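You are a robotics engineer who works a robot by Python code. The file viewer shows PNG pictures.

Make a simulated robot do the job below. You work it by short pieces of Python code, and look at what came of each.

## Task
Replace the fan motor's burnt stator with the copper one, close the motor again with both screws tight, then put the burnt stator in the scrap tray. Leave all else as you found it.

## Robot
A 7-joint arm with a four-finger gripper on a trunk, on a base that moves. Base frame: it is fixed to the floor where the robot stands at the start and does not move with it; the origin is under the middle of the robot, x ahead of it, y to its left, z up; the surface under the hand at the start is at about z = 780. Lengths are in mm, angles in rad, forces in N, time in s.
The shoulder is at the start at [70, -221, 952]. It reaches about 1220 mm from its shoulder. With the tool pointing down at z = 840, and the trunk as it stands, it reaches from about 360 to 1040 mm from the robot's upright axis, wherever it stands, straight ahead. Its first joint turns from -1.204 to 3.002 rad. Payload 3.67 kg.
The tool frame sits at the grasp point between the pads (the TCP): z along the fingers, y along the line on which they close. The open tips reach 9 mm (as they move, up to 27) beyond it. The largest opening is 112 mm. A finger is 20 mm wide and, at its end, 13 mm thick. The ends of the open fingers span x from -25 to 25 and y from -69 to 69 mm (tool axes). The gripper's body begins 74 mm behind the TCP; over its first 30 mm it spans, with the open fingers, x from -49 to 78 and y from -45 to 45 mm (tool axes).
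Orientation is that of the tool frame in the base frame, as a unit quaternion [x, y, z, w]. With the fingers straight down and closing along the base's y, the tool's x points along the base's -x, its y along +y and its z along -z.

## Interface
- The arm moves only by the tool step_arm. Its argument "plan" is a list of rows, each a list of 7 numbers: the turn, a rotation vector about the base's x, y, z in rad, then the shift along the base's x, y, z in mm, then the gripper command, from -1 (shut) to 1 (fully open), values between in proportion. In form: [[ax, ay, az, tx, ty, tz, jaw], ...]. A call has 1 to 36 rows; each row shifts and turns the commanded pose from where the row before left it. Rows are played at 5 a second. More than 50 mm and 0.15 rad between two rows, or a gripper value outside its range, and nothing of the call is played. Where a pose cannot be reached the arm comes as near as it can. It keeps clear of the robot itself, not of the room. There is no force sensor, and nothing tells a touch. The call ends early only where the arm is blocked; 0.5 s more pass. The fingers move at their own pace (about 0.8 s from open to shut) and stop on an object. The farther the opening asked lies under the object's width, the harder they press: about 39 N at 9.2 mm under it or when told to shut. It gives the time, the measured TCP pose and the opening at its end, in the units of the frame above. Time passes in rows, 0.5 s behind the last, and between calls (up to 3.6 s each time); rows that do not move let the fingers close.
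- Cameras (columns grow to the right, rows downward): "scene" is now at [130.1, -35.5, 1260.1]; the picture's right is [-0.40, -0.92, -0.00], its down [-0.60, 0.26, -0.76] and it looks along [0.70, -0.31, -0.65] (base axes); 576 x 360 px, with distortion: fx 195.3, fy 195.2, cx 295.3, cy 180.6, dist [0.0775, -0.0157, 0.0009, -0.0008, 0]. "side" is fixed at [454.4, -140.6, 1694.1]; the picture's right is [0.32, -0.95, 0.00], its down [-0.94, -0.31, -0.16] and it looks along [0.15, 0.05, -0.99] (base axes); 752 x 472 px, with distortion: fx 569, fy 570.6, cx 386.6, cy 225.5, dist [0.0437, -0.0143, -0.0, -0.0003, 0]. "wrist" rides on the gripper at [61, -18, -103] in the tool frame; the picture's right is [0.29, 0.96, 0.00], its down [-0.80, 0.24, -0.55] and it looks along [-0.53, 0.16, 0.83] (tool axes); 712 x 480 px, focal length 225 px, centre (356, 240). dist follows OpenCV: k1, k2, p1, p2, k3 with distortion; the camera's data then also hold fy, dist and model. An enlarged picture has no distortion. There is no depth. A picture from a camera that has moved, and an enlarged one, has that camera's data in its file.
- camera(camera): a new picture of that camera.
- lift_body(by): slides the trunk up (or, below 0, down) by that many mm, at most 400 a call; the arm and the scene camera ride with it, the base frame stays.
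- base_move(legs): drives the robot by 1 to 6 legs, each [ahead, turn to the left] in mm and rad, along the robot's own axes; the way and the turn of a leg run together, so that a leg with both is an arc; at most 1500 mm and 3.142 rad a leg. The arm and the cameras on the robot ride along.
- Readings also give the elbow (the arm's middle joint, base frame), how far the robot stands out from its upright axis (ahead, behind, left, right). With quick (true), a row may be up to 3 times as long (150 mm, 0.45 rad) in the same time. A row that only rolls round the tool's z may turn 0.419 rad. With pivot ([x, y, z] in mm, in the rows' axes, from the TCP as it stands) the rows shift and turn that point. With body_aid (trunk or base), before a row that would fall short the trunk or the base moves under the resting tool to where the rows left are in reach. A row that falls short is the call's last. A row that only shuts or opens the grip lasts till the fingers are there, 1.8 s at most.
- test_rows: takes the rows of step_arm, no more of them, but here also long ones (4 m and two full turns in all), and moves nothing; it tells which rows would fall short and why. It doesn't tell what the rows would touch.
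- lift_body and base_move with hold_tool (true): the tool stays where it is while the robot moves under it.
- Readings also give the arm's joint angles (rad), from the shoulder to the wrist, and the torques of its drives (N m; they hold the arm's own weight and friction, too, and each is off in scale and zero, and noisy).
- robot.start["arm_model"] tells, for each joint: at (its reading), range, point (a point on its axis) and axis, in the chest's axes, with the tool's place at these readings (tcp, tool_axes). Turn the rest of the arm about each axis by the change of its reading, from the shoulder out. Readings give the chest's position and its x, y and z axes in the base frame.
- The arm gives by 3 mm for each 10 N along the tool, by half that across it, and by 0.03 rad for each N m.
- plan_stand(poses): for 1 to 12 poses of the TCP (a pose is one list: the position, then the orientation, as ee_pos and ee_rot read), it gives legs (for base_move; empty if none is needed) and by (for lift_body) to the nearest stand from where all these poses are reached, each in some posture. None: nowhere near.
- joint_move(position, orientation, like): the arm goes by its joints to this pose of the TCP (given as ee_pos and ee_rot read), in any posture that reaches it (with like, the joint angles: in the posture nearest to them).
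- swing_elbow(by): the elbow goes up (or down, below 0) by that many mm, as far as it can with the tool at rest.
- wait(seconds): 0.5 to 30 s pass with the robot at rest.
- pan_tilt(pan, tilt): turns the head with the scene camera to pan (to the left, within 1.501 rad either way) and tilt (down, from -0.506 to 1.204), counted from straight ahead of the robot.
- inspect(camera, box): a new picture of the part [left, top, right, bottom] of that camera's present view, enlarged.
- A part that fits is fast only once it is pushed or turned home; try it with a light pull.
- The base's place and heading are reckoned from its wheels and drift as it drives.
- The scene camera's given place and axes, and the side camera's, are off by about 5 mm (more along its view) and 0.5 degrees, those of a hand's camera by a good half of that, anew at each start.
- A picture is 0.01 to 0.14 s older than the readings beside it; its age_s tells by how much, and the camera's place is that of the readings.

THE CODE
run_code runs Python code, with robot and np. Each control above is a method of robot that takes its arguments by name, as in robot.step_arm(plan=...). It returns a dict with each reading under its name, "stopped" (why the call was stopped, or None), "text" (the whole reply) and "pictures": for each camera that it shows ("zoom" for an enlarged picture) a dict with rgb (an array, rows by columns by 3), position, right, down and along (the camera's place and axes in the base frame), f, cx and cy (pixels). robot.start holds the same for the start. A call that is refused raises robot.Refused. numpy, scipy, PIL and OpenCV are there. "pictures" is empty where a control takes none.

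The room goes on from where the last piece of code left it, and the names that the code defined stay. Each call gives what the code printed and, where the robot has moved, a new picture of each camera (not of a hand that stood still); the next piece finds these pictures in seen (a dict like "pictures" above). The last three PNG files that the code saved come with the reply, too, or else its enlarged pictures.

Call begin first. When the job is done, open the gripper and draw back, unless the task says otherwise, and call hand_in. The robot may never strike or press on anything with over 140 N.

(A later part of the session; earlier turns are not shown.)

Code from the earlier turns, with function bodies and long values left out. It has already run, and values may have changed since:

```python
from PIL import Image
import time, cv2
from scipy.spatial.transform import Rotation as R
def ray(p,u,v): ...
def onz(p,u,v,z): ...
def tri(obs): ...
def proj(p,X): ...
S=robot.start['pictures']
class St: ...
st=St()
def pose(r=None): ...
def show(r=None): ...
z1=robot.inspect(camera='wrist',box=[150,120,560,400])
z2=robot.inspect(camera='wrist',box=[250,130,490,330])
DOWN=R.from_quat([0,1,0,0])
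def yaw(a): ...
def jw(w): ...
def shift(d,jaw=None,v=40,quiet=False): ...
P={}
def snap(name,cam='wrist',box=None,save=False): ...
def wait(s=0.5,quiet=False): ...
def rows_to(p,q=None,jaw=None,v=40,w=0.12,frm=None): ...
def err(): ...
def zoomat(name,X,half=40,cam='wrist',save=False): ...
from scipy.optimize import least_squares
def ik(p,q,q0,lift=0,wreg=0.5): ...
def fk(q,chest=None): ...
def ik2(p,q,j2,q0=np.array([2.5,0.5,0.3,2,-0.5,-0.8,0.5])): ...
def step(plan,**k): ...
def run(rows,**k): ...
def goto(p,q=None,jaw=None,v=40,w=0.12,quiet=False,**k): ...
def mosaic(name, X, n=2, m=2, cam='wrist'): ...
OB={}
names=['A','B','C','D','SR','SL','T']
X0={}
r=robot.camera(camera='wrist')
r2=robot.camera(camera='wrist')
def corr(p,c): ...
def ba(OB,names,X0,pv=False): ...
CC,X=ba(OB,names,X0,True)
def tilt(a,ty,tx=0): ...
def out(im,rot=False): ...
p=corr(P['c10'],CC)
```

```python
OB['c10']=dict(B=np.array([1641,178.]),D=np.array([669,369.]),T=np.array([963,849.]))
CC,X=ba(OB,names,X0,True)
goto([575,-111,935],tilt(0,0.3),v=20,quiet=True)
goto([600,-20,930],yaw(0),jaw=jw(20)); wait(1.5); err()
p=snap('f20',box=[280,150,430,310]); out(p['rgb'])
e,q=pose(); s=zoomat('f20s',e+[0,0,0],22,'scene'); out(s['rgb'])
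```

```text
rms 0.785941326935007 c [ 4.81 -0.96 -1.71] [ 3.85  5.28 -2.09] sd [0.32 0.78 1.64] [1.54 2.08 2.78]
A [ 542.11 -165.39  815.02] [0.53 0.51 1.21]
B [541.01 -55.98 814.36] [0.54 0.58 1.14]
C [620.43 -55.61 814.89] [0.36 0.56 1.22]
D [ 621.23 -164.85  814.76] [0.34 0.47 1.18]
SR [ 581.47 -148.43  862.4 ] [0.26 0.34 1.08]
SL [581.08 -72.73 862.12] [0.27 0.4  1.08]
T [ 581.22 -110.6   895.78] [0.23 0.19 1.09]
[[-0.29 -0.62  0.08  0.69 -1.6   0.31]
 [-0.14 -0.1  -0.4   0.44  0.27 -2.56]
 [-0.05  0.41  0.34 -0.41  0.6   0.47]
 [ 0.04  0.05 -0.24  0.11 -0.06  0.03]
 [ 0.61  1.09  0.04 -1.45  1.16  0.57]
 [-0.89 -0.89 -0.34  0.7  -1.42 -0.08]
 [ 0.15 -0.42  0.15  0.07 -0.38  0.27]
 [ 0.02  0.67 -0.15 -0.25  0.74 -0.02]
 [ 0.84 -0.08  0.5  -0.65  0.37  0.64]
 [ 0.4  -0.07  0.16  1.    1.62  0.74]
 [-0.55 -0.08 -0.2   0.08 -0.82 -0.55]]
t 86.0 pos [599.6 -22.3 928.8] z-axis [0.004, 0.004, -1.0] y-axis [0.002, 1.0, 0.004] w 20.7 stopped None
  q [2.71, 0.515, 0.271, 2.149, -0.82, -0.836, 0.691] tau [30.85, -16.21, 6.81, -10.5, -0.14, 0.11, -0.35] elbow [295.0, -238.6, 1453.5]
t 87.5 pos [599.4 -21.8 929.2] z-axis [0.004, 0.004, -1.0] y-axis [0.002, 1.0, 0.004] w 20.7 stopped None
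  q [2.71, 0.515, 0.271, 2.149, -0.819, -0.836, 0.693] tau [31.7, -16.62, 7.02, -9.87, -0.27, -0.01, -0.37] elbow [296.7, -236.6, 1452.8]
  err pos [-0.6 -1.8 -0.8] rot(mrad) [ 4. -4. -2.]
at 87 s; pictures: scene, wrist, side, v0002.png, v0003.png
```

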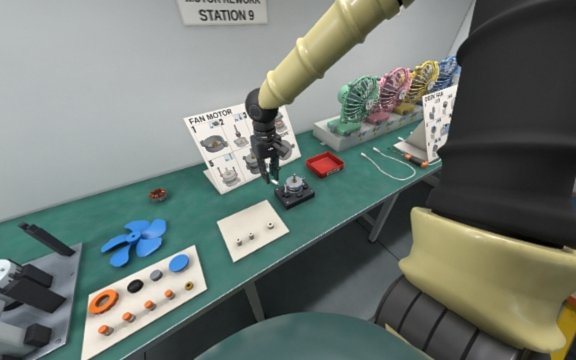

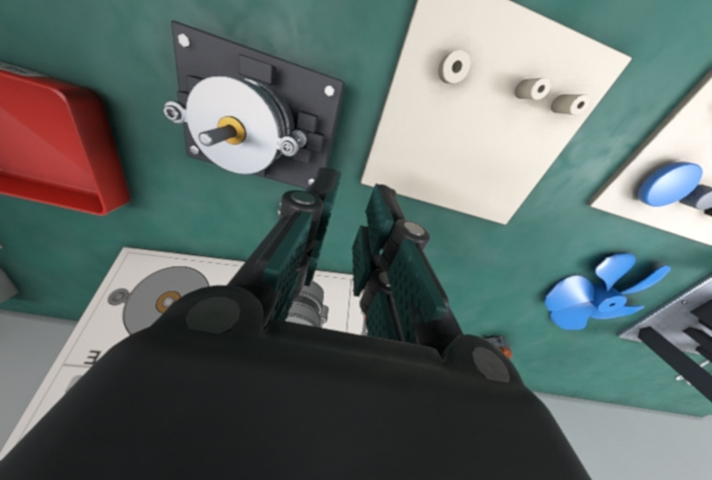

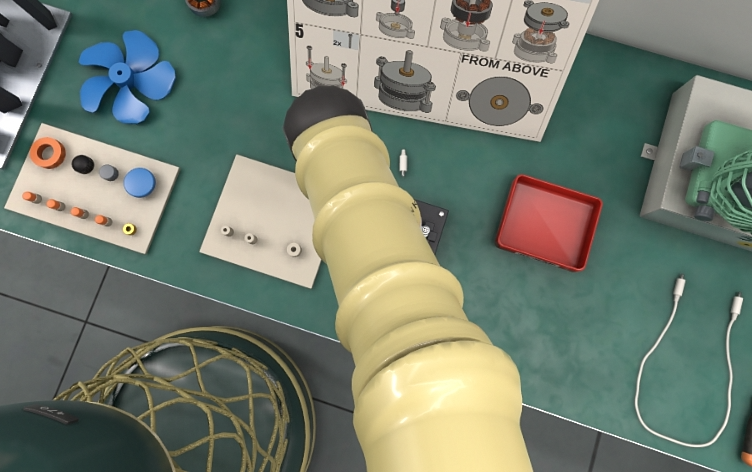

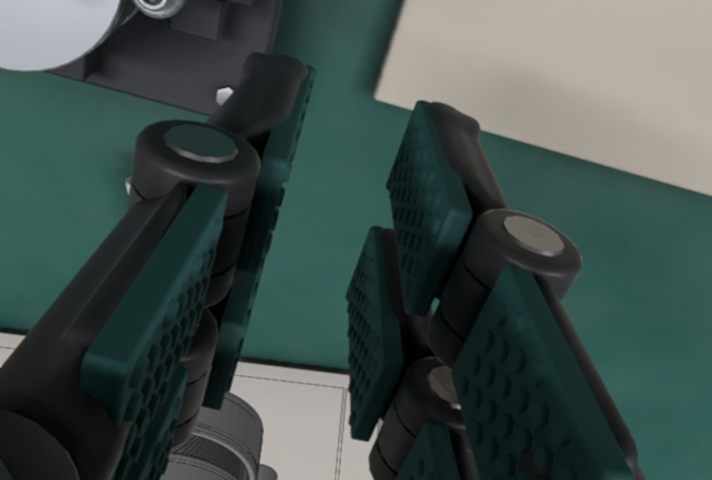

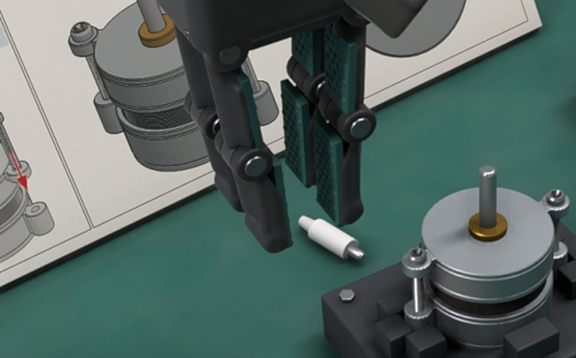

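```python
L=[];Q=[]
for n in ['c%d'%i for i in range(11)]+['f20','a1','m0']:
    p=P[n];e,q=p['ee'];L.append(q.inv().apply(p['position']-e));Q.append((q.inv()*R.from_matrix(np.array([p['right'],p['down'],p['along']]).T)).as_quat())
camL=np.mean(L,0);camQ=R.from_quat(Q).mean();print(camL,np.std(L,0),np.round(camQ.as_matrix().T,4).tolist())
def intool(p):
    q=dict(p);q['position']=camL;q['right'],q['down'],q['along']=camQ.as_matrix().T
    return corr(q,CC)
def onplane(p,u,v,ax,val):
    o,d=ray(p,u,v);return o+d*(val-o[ax])/d[ax]
pt=intool(P['f20']);print(pt['position'])
for uv in [(418,102),(386,186),(452,210),(410,313),(373,227),(346,297),(352,438)]: print(uv,onplane(pt,*uv,1,10.35))
def mirror(pt,a,b):
    m=dict(pt);F=np.array([1,-1,1.])
    for k in ('position','right','down','along'): m[k]=np.array(pt[k])*F
    return tri([(pt,*a),(m,*b)])
print('tip outer',mirror(pt,(418,102),(315,69)))
print('knuckle',mirror(pt,(532,234),(201,142)))
print('far base',mirror(pt,(352,438),(221,408)))
```

```text
[  60.88  -18.06 -103.83] [0.64 0.79 0.74] [[0.2875, 0.9578, 0.0008], [-0.7972, 0.2397, -0.5541], [-0.5309, 0.1586, 0.8324]]
[  63.93  -13.95 -104.72]
(418, 102) [24.54 10.35 22.19]
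(386, 186) [ 4.9  10.35 23.73]
(452, 210) [ 27.02  10.35 -26.14]
(410, 313) [ 10.09  10.35 -27.22]
(373, 227) [-4.29 10.35 21.71]
(346, 297) [-25.05  10.35  23.49]
(352, 438) [-19.09  10.35 -25.26]
tip outer (array([24.66, 10.38, 22.41]), [0.18, 0.18])
knuckle (array([ 25.53,  23.26, -23.43]), [0.07, 0.07])
far base (array([-24.59,  12.  , -19.72]), [0.2, 0.2])
at 87 s; pictures: none, as the robot has not moved
```

```python
def refine(p,obs,Xs,sp=0.7,sr=0.002):
    p0=corr(p,CC)
    def f(c):
        q=corr(p0,c);return np.r_[np.concatenate([(proj(q,Xs[k])-uv)/1.0 for k,uv in obs.items()]),c[:3]/sp,c[3:]/sr]
    s=least_squares(f,np.zeros(6),x_scale=[1,1,1,.003,.003,.003]);return corr(p0,s.x)
def toolpose(pc):
    t=intool(pc);Mt=np.array([t['right'],t['down'],t['along']]).T;Mw=np.array([pc['right'],pc['down'],pc['along']]).T
    q=R.from_matrix(Mw@Mt.T);return pc['position']-q.apply(t['position']),q
cm=[(597,-116,930)]*8+[(557,-116,925),(627,-116,960),(560,-111,900)]
PR={}
for i in range(11):
    n='c%d'%i;PR[n]=refine(P[n],OB[n],X);e,q=toolpose(PR[n]);print(n,e-cm[i],P[n]['ee'][0]-cm[i],toolpose(corr(P[n],CC))[0]-cm[i])
def circ(im,p,c,r,col=(255,0,0),ax=None,off=(0,0),sc=1):
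    t=np.linspace(0,2*np.pi,73)
    pts=np.c_[r*np.cos(t),r*np.sin(t),0*t]
    if ax is not None: pts=ax.apply(pts)
    uv=np.array([proj(p,np.array(c)+x) for x in pts]);uv=(uv-off+.5)*sc-.5
    cv2.polylines(im,[np.round(uv*16).astype(np.int32)],True,col,1,cv2.LINE_AA,4)
def fitcirc(data,c0,r0,fixxy=False):
    # data: list of (pic,[uv...]); horizontal circle
    def f(x):
        c=np.r_[c0[:2] if fixxy else x[:2],x[2]];res=[]
        for p,uvs in data:
            for uv in uvs: res.append(np.linalg.norm(onz(p,*uv,c[2])[:2]-c[:2])-x[3])
        return np.r_[res,1e-3*(x[:3]-c0)]
    s=least_squares(f,np.r_[c0,r0]);return s.x,np.abs(s.fun).max()
o=np.array([400,0])
M0=(X['SR']+X['SL'])/2;print('mid',M0)
print('cover top',fitcirc([(PR['c10'],np.array([(365,512),(570,393),(760,440),(872,590),(690,707),(480,650)])+o),(PR['c8'],[(514,460),(720,277),(938,470),(730,654)])],np.r_[M0[:2],857],31))
print('boss',fitcirc([(PR['c10'],np.array([(540,587),(605,556),(690,608)])+o),(PR['c8'],[(664,485),(725,437),(787,490)])],np.r_[M0[:2],860],8,True))
print('lugR top',fitcirc([(PR['c10'],np.array([(243,470),(290,447),(345,475)])+o),(PR['c8'],[(416,405),(465,366),(465,453)])],np.r_[X['SR'][:2],857],6.5,True))
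print('headR top',fitcirc([(PR['c10'],np.array([(254,503),(293,483),(332,512),(297,533)])+o)],np.r_[X['SR'][:2],861],4.5,True))
print('lower lugR top',fitcirc([(PR['c10'],np.array([(314,265),(355,243),(410,275)])+o)],np.r_[X['SR'][:2],835],6.5,True))
```

```text
c0 [ 2.47  0.89 -1.13] [ 2.2  0.5 -0.2] [ 2.87  1.49 -0.61]
c1 [0.92 1.09 0.26] [ 0.8  0.7 -0.6] [ 1.25  0.95 -0.11]
c2 [-0.02  0.58 -0.43] [-0.6  1.2  0.8] [-0.14  1.22 -0.31]
c3 [-1.43  0.93 -0.04] [-1.6 -0.1 -0.6] [-1.52  0.82 -0.36]
c4 [-0.37 -0.13  0.06] [-0.6 -0.5  0.7] [-0.22 -1.46 -0.7 ]
c5 [ 0.84  0.39 -0.16] [ 1.3  0.  -0.7] [-0.59  1.12  0.03]
c6 [-0.    0.48 -0.05] [ 0.1  0.  -0.6] [-0.22  0.77  0.39]
c7 [-0.83  1.37  0.22] [-0.3  0.5 -0.1] [-0.28  1.51 -0.37]
c8 [-0.94  0.95 -1.87] [-0.1  0.  -1.8] [-0.92 -0.09 -1.33]
c9 [-1.16  2.    2.45] [-1.5  2.1  1.7] [-1.06  1.5   2.89]
c10 [ 0.46 -0.35 -0.55] [ 0.  -0.4 -0.6] [ 0.57  0.35 -0.69]
mid [ 581.28 -110.58  862.26]
cover top (array([ 581.51, -110.44,  859.85,   30.2 ]), np.float64(0.6779443737308561))
boss (array([ 581.28, -110.58,  863.72,    8.79]), np.float64(0.25484355266916836))
lugR top (array([ 581.47, -148.43,  859.93,    6.48]), np.float64(0.2731925960835815))
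headR top (array([ 581.47, -148.43,  863.29,    4.7 ]), np.float64(0.22176788005018722))
lower lugR top (array([ 581.47, -148.43,  829.38,    6.4 ]), np.float64(0.08852268072667435))
at 87 s; pictures: none, as the robot has not moved
```

```python
w0=intool(S['wrist'])
print('base pivots',mirror(w0,(490,363),(212,314)))
print('111.7',mirror(w0,(529,281),(131,177)))
print('56.4',mirror(intool(z1['pictures']['zoom']),(524,208),(181,110)))
print('20.7',mirror(pt,(532,234),(201,142)))
print('0.1',mirror(intool(z2['pictures']['zoom']),(404,224),(261,186)))
print('open tips',mirror(intool(P['c8']),(1230,704),(146,96)),mirror(intool(P['c8']),(1145,836),(137,322)))
print('tips 56',mirror(intool(z1['pictures']['zoom']),(442,126),(278,76)))
print('tips 0',onplane(intool(z2['pictures']['zoom']),331,120,1,0),onplane(intool(z2['pictures']['zoom']),331,120,0,24.6))
```

```text
base pivots (array([ 24.99,  28.74, -78.56]), [0.05, 0.05])
111.7 (array([ 23.07,  72.86, -37.21]), [0.32, 0.32])
56.4 (array([ 25.26,  41.8 , -24.37]), [0.47, 0.47])
20.7 (array([ 25.53,  23.26, -23.43]), [0.07, 0.07])
0.1 (array([ 25.48,  12.33, -25.34]), [0.08, 0.08])
open tips (array([ 39.65,  25.07, -54.96]), [10.15, 10.15]) (array([ 27.53,  27.37, -49.9 ]), [10.19, 10.19])
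tips 56 (array([25.2 , 28.16, 19.29]), [0.12, 0.12])
tips 0 [25.95  0.   16.2 ] [24.6   0.5  20.52]
at 87 s; pictures: none, as the robot has not moved
```

```python
print('black tip',mirror(pt,(479,123),(250,54)))
XS=14.
SL=np.array([581.1,-72.7]);SR=np.array([581.45,-148.4]);MC=(SL+SR)/2;ZC=859.9
def tcp_for(s,a,z,xs=XS,ys=0):
    return np.r_[s,z]-yaw(a).apply([xs,ys,0])
goto(tcp_for(SL,0,930),yaw(0),jaw=jw(18),quiet=True)
goto(tcp_for(SL,0,899),v=10);wait(1,True);err()
def view(name,Xp=None,half=80,marks=None):
    if Xp is None: Xp=st.cmd[0]+st.cmd[1].apply([XS,0,23])
    p=zoomat(name,Xp,half);pc=corr(p,CC);im=p['rgb'].copy()
    for c,r in (marks or []): circ(im,pc,c,r)
    out(im);return p
mot=[(np.r_[MC,ZC],30.2),(np.r_[SL,ZC],6.5),(np.r_[SR,ZC],6.5),(np.r_[SL,863.3],4.7),(np.r_[SR,863.3],4.7)]
view('g0',half=45,marks=mot)
s=zoomat('_s',np.r_[SL,870],16,'scene');out(s['rgb'])
```

```text
black tip (array([24.92, 22.5 , 19.44]), [0.03, 0.03])
t 90.8 pos [594.2 -72.4 898.6] z-axis [0.002, 0.006, -1.0] y-axis [0.002, 1.0, 0.006] w 17.8 stopped None
  q [2.707, 0.576, 0.182, 2.157, -0.89, -0.805, 0.649] tau [30.73, -19.3, 7.35, -9.39, -0.31, 0.1, -0.34] elbow [286.8, -265.6, 1434.1]
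  err pos [-0.9  0.3 -0.4] rot(mrad) [ 4. -2. -2.]
at 92 s; pictures: scene, wrist, side, v0004.png, v0005.png
```

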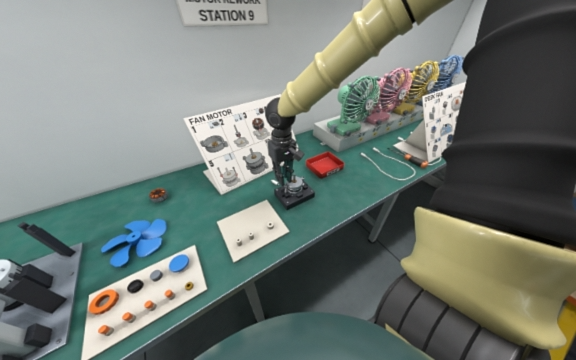

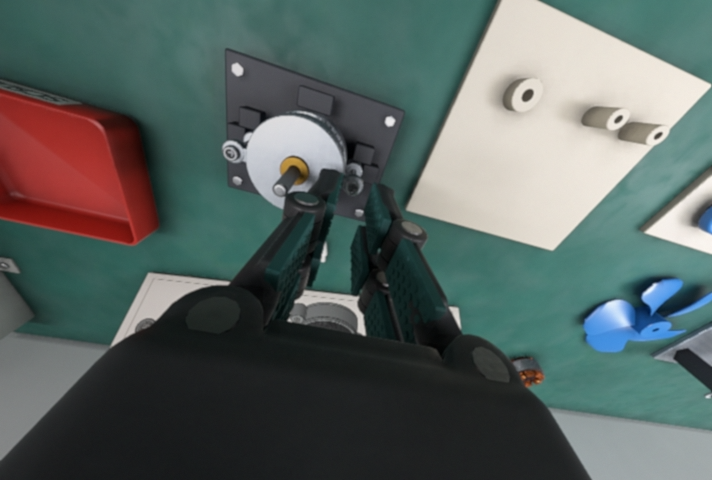

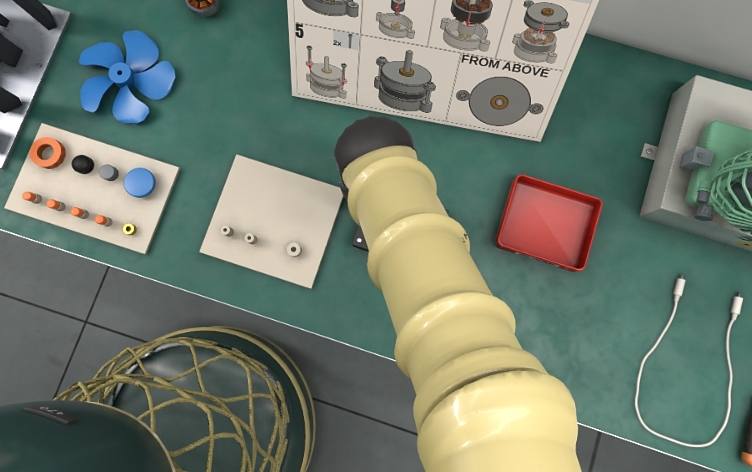

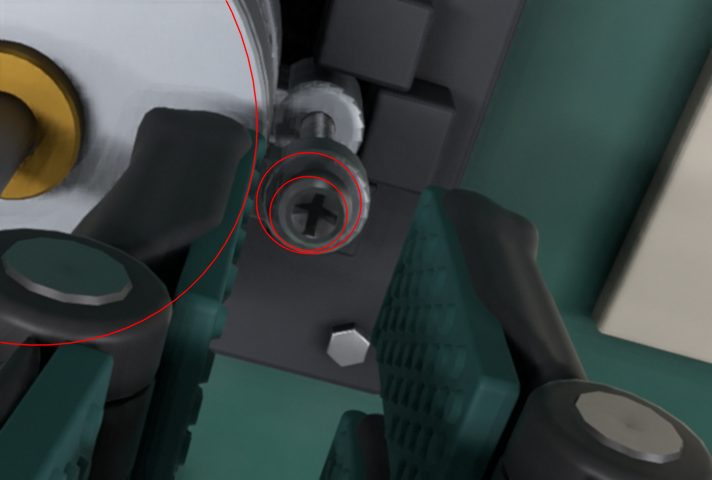

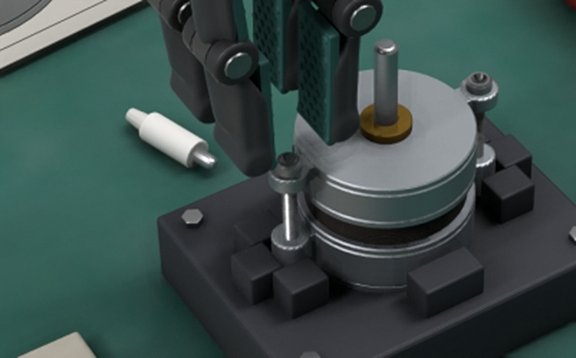

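```python
def est(p=None):
    p=p or snap('_e'); e1,q1=toolpose(corr(p,CC)); e2,q2=pose()
    return (e1+e2)/2,R.concatenate([q1,q2]).mean()
def boltpix(p,Xb,h=None):
    pc=corr(p,CC);uv=proj(pc,Xb);d=np.linalg.norm(Xb-pc['position']);h=int(p['f']*8/d)
    g=p['rgb'].astype(float).mean(2);u,v=np.round(uv).astype(int)
    if min(u,v)<h or u+h>=g.shape[1] or v+h>=g.shape[0]: return None
    c=g[v-h:v+h,u-h:u+h];bg=np.median(c);k=max(2,h//5);fg=np.median(g[v-k:v+k,u-k:u+k])
    if fg<bg+20: return None
    m=(c>bg+0.45*(fg-bg)).astype(np.uint8); m=cv2.morphologyEx(m,cv2.MORPH_OPEN,np.ones((3,3)))
    nl,lab=cv2.connectedComponents(m);l=lab[h,h]
    if l==0: return None
    ys,xs=np.nonzero(lab==l)
    if xs.min()==0 or ys.min()==0 or xs.max()==2*h-1 or ys.max()==2*h-1: return None
    return np.array([xs.mean()+u-h,ys.mean()+v-h])
def loc():
    p=snap('_f');obs={}
    for k in 'ABCD':
        u,v=proj(corr(p,CC),X[k])
        if not(15<u<697 and 15<v<300): continue
        z=zoomat('_b',X[k],40);b=boltpix(z,X[k])
        if b is not None: obs[k]=np.array([(b[0]-z['cx'])/z['f']*p['f']+p['cx'],(b[1]-z['cy'])/z['f']*p['f']+p['cy']])
    p0=corr(p,CC);e2,q2=pose()
    def f(c):
        q=corr(p0,c);return np.r_[np.concatenate([(proj(q,X[k])-uv)/0.2 for k,uv in obs.items()]+[[]]),c[:3]/0.7,c[3:]/0.002,(toolpose(q)[0]-e2)/0.7]
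    s=least_squares(f,np.zeros(6),x_scale=[1,1,1,.003,.003,.003]);pc=corr(p0,s.x);e,q=toolpose(pc)
    st.pc=pc
    return e,q,''.join(obs),round(float(np.abs(s.fun[:2*len(obs)]).max()*0.2),2) if obs else None
t0=time.time();print(loc(),time.time()-t0,st.cmd[0])
for z in (893,890,889,888,887,886,885,884,883,882,881):
    goto(tcp_for(SL,0,z),v=5,quiet=True);wait(.5,True);e,q,k,m=loc();print(z,e-st.cmd[0],k,m,est()[0]-st.cmd[0],st.last['joint torques'],st.last['gripper_width'])
    if e[2]-z>2.5: break
view('g1',half=45,marks=mot)
s=zoomat('_s',np.r_[SL,870],16,'scene');out(s['rgb'])
```

```text
(array([594.52, -72.45, 899.08]), Rotation.from_matrix(array([[-1.,  0.,  0.],
                            [ 0.,  1.,  0.],
                            [-0.,  0., -1.]])), 'ABCD', 0.26) 3.529564142227173 [595.1 -72.7 899. ]
893 [-0.46  0.04 -0.43] ABCD 0.25 [-0.13  0.81 -1.13] [29.88, -19.98, 7.02, -9.35, -0.19, 0.02, -0.36] 17.8
890 [-0.45 -0.6  -0.44] ABCD 0.25 [-0.59 -0.23 -0.61] [31.06, -20.02, 6.88, -9.37, -0.22, 0.08, -0.37] 17.8
889 [-0.43 -0.25 -0.3 ] ABCD 0.25 [-1.07 -0.31 -0.4 ] [30.49, -19.16, 6.54, -8.73, -0.25, 0.14, -0.36] 17.8
888 [-0.18 -0.78  0.22] ABCD 0.24 [-0.77 -0.71  0.2 ] [30.91, -19.64, 6.76, -9.55, -0.18, -0.02, -0.36] 17.8
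887 [ 0.03 -1.09  0.78] ABCD 0.27 [-0.81 -0.77  0.41] [30.67, -19.83, 7.14, -9.13, -0.13, 0.01, -0.39] 17.8
886 [ 0.59 -0.55  0.38] ABCD 0.26 [-0.05 -0.1  -0.25] [31.12, -19.11, 6.79, -9.14, -0.22, -0.05, -0.35] 17.8
885 [ 0.21 -0.39  0.98] ABCD 0.25 [-0.18 -0.2   0.81] [29.9, -19.87, 6.71, -7.51, -0.03, -0.25, -0.24] 17.8
884 [ 0.07 -0.24  1.87] ABCD 0.24 [-0.42  0.11  1.62] [29.03, -19.66, 5.48, -7.25, 0.14, -0.12, -0.33] 17.8
883 [0.04 0.05 2.78] ABCD 0.25 [-0.47  0.4   2.56] [28.84, -19.02, 5.25, -7.64, -0.02, -0.03, -0.28] 18.3
at 102 s; pictures: scene, wrist, side, v0006.png, v0007.png
```

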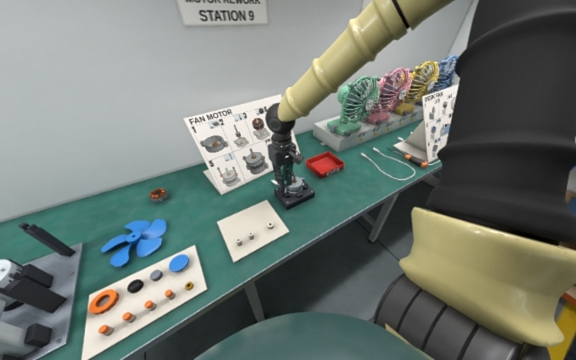

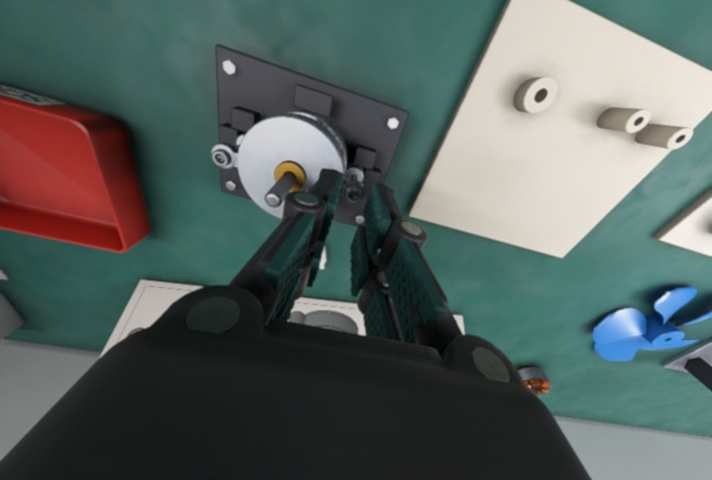

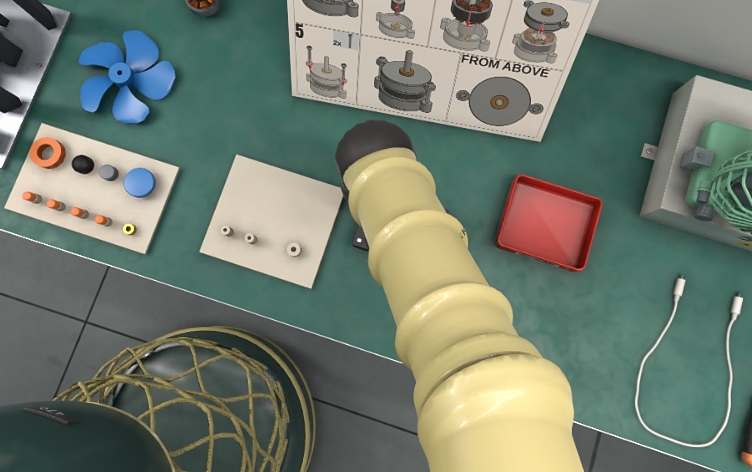

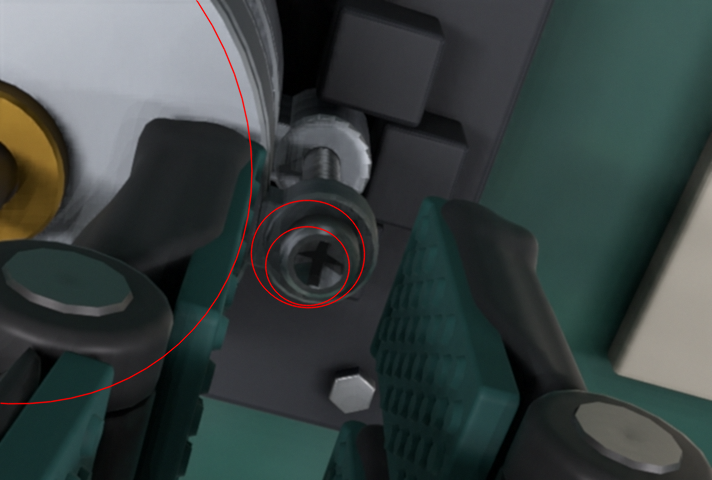

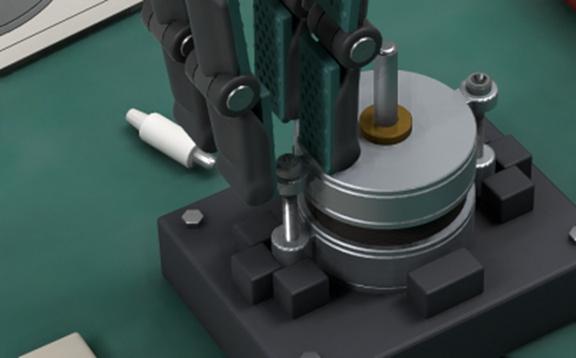

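```python
def withpose(p,pc):
    q=dict(p)
    for k in ('position','right','down','along'): q[k]=pc[k]
    return q
def view(name,Xp=None,half=45,marks=None,doloc=True,ret=False):
    if doloc:
        e,q,k,m=loc(); print('  loc',e,'err',e-st.cmd[0],'rot',1000*(q*st.cmd[1].inv()).as_rotvec(),k,m,'w',st.last['gripper_width'])
    if Xp is None: Xp=st.cmd[0]+st.cmd[1].apply([XS,0,25])
    p=zoomat(name,Xp,half);pc=withpose(p,st.pc);im=p['rgb'].copy();P[name]=pc
    for c,r in (marks or []): circ(im,pc,c,r)
    if ret: return im
    out(im);return pc
goto(tcp_for(SL,0,885.3),v=5,quiet=True);wait(.5,True)
view('g2',half=40,marks=mot)
def grip(w,rows=1):
    return step([[0,0,0,0,0,0,jw(w)]]*rows)
grip(11);wait(.5);grip(0);wait(.5)
view('g3',half=40,marks=mot)
s=zoomat('_s',np.r_[SL,870],16,'scene');out(s['rgb'])
```

```text
loc [594.29 -72.56 886.11] err [-0.81  0.14  0.81] rot [ 1.21 -3.11 -0.41] ABCD 0.3 w 18.3
t 103.7 pos [594.7 -71.8 886.6] z-axis [0.002, 0.004, -1.0] y-axis [0.002, 1.0, 0.004] w 10.7 stopped None
  q [2.684, 0.571, 0.178, 2.161, -0.908, -0.78, 0.661] tau [30.74, -19.49, 6.64, -8.65, -0.22, 0.01, -0.3] elbow [297.0, -268.5, 1432.2]
t 104.8 pos [594.3 -72.1 886.3] z-axis [0.002, 0.004, -1.0] y-axis [-0.0, 1.0, 0.004] w 8.8 stopped None
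  q [2.684, 0.571, 0.178, 2.161, -0.909, -0.778, 0.661] tau [30.37, -20.66, 7.09, -7.73, 0.11, 0.07, -0.24] elbow [298.1, -263.9, 1430.1]
  loc [594.46 -72.53 885.67] err [-0.64  0.17  0.37] rot [ 3.36 -3.88  0.45] ABD 0.24 w 8.8
at 105 s; pictures: scene, wrist, side, v0008.png, v0009.png, v0010.png
```

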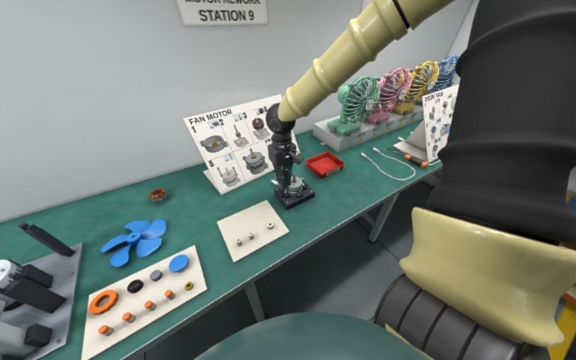

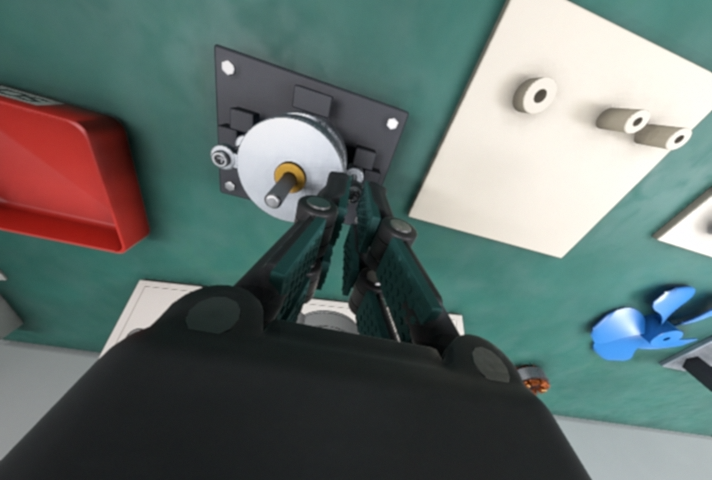

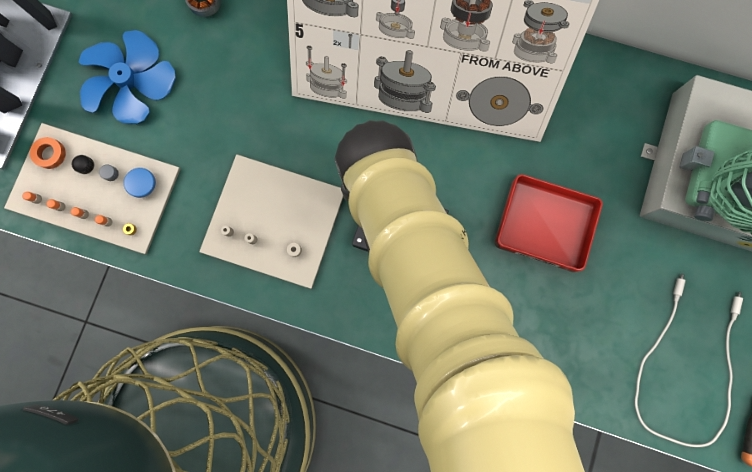

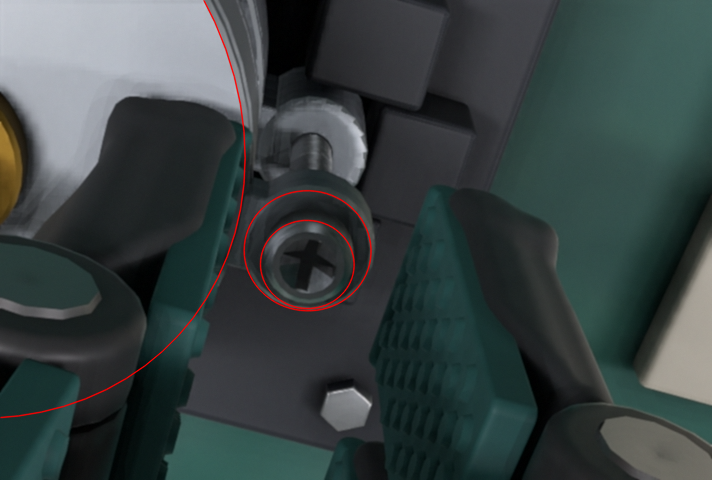

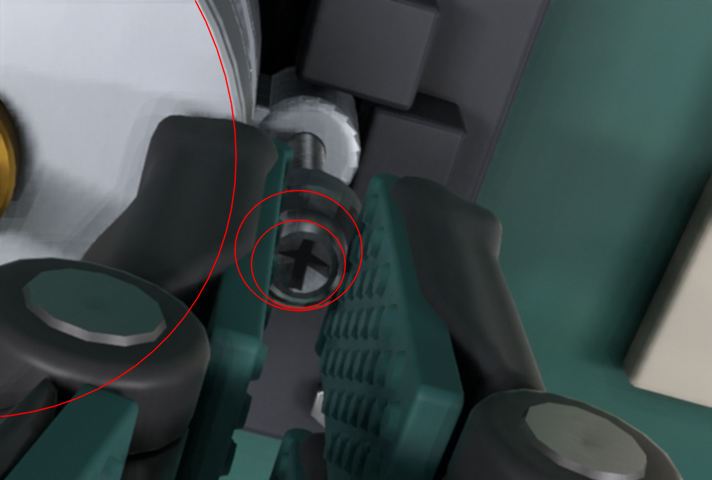

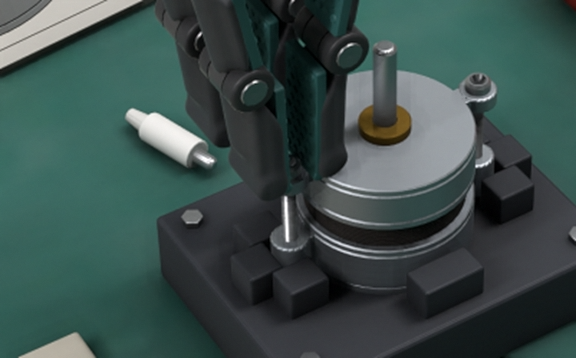

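```python
def arc_rows(s,a0,a1,z0,z1,jaw,w=0.1,xs=None,frm=None):
    xs=XS if xs is None else xs
    n=max(1,int(np.ceil(abs(a1-a0)/w)));rows=[];p,q=frm or st.cmd
    for i in range(1,n+1):
        a=a0+(a1-a0)*i/n;p2=tcp_for(s,a,z0+(z1-z0)*i/n,xs);q2=yaw(a)
        rows.append(list((q2*q.inv()).as_rotvec())+list(p2-p)+[jaw]);p,q=p2,q2
    return rows
run(arc_rows(SL,0,0.5,885.3,885.4,-1,0.05));wait(.5)
view('g4',half=40,marks=mot)
s=zoomat('_s',np.r_[SL,870],16,'scene');out(s['rgb'])
```

```text
t 107.6 pos [592.8 -65.4 884.7] z-axis [-0.002, -0.0, -1.0] y-axis [-0.477, 0.879, 0.0] w 8.8 stopped None
  q [2.655, 0.656, 0.262, 2.164, -1.005, -0.866, 0.257] tau [30.41, -21.67, 7.85, -8.41, -0.35, 0.28, -0.5] elbow [296.9, -301.3, 1405.4]
  loc [593.08 -66.14 885.29] err [-0.3  -0.15 -0.11] rot [-1.12  1.98 -4.2 ] BD 0.07 w 8.8
at 108 s; pictures: scene, wrist, side, v0011.png, v0012.png
```

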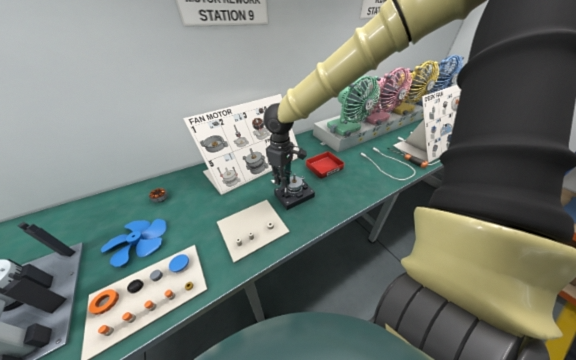

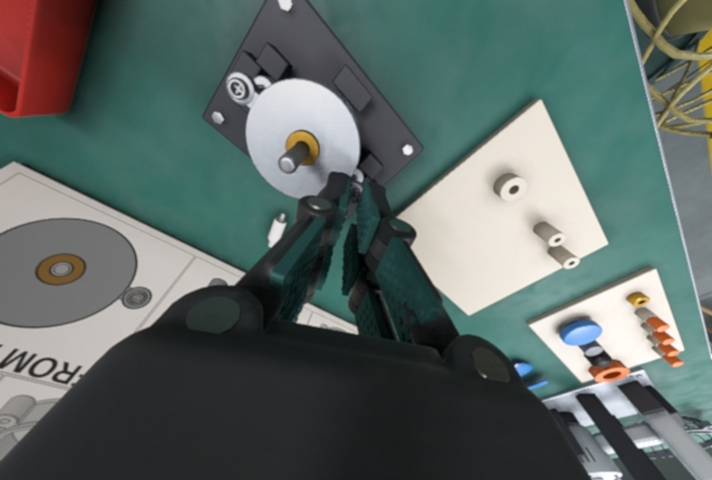

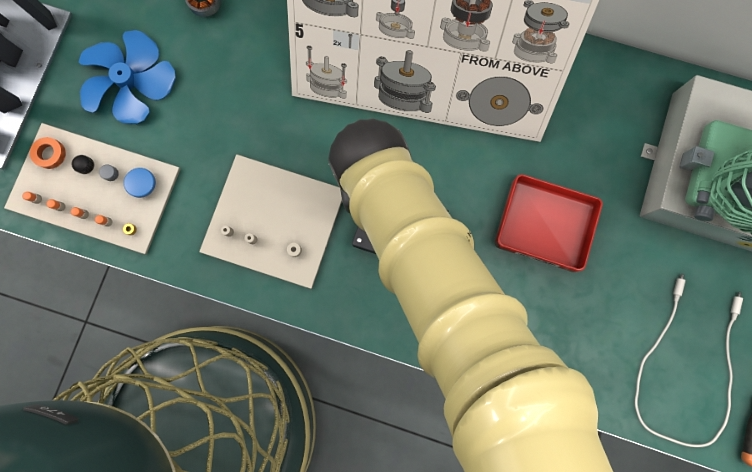

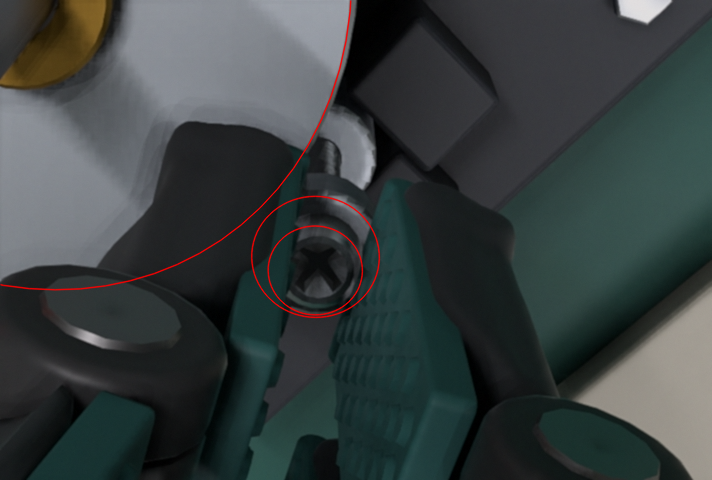

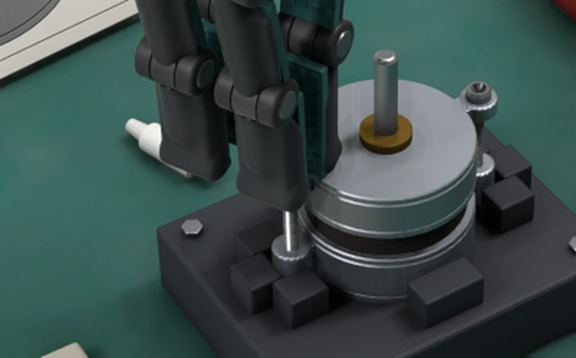

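```python
grip(17);goto(st.cmd[0]+[0,0,15],v=8,quiet=True);goto(st.cmd[0]+[0,0,45],v=20,quiet=True)
goto([581,-111,945],yaw(0),jaw=jw(70),quiet=True);wait(1,True)
view('g5',np.r_[MC,860],half=70,marks=mot)
t=robot.test_rows(plan=[[0,0,0,-90,-400,0,0.3],[0,0,0,0,-150,0,0.3],[0,0,0,-20,-70,-100,0.3]]);print(t['text'])
goto([490,-500,945],yaw(0),quiet=True)
goto([490,-660,930],yaw(0),v=25);wait(1,True)
p=snap('s0',box=[170,60,440,242]);out(p['rgb'])
```

```text
loc [ 581.19 -111.67  943.38] err [ 0.19 -0.67 -1.62] rot [ 0.16 -1.21 -0.2 ] ABC 0.13 w 69.7
every row is in reach
t 118.5 pos [ 491.9 -653.2  933.7] z-axis [-0.002, -0.004, -1.0] y-axis [0.002, 1.0, -0.004] w 69.7 stopped None
  q [2.751, 0.642, -0.831, 1.477, -0.119, -0.934, -0.909] tau [24.16, -47.14, 0.37, -14.49, -0.19, 0.0, -0.33] elbow [245.8, -324.2, 1414.5]
at 120 s; pictures: scene, wrist, side, v0013.png, v0014.png
```

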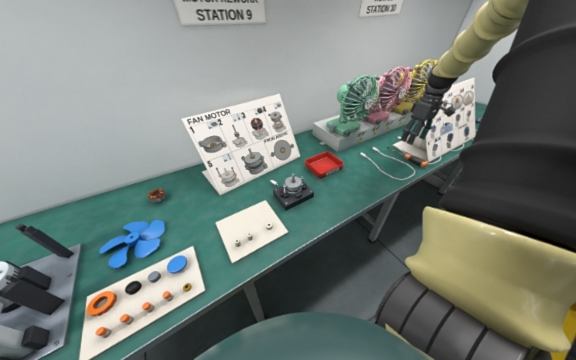

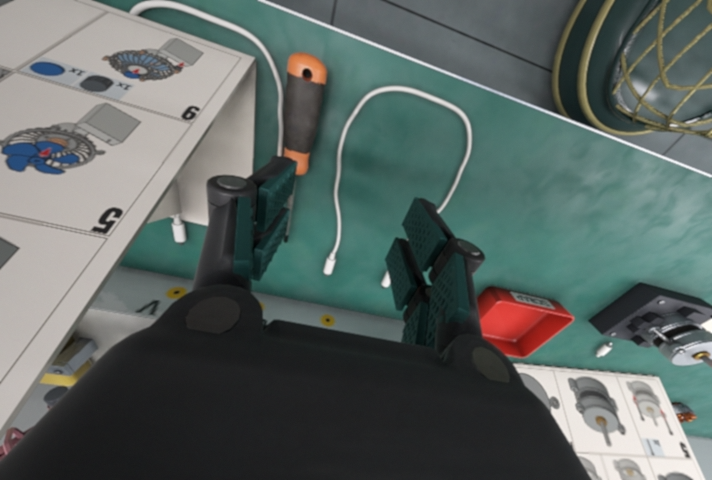

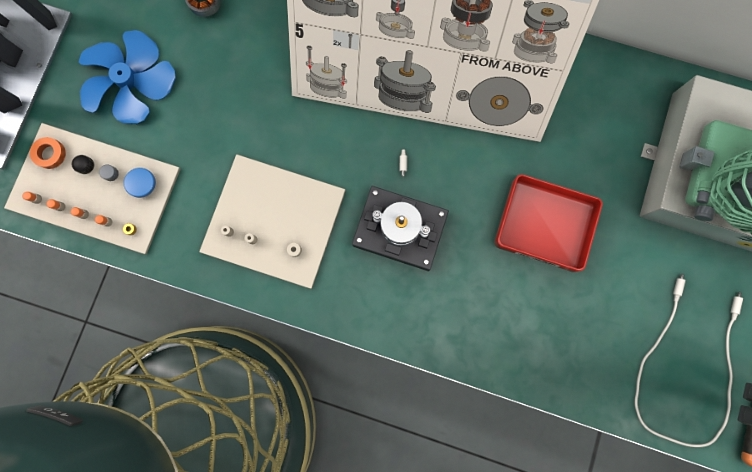

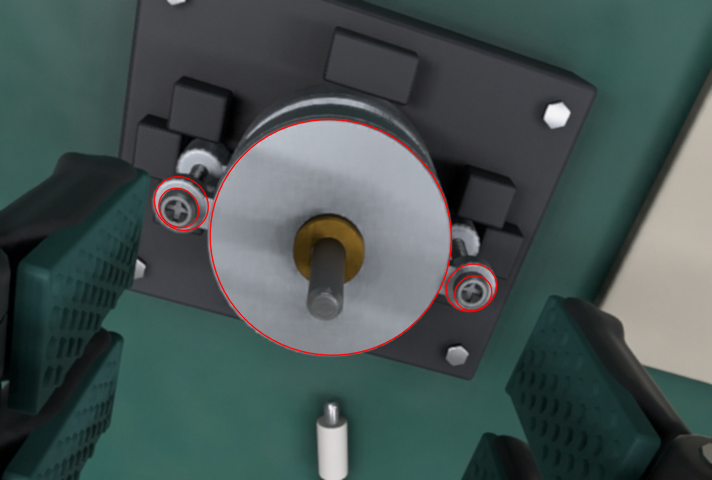

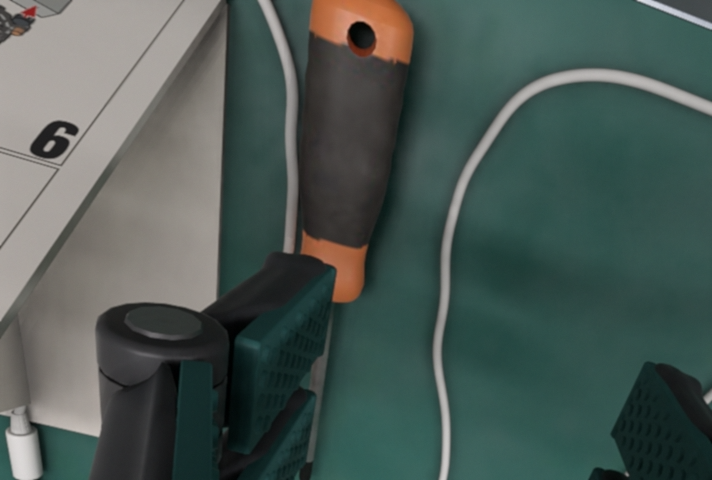

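```python
err()
a=snap('s0f');mosaic('s0m',[480,-740,790],2,3)
goto([500,-685,880],yaw(0),jaw=jw(60),v=15);wait(1.5,True);err()
b=snap('s1f');mosaic('s1m',[480,-740,790],2,3)
out(P['s0m']['rgb']);out(P['s1m']['rgb'])
```

```text
err pos [-1.   4.4  3. ] rot(mrad) [ 0.  2. -4.]
t 121.6 pos [ 500.7 -681.2  882. ] z-axis [-0.002, -0.002, -1.0] y-axis [0.004, 1.0, -0.002] w 59.7 stopped None
  q [2.674, 0.721, -0.791, 1.403, -0.124, -0.906, -0.918] tau [26.0, -47.38, 0.82, -14.65, -0.26, 0.09, -0.35] elbow [263.0, -355.4, 1374.1]
  err pos [0.4 1.7 2.4] rot(mrad) [-2.  2. -4.]
at 123 s; pictures: scene, wrist, side, v0015.png, v0016.png
```

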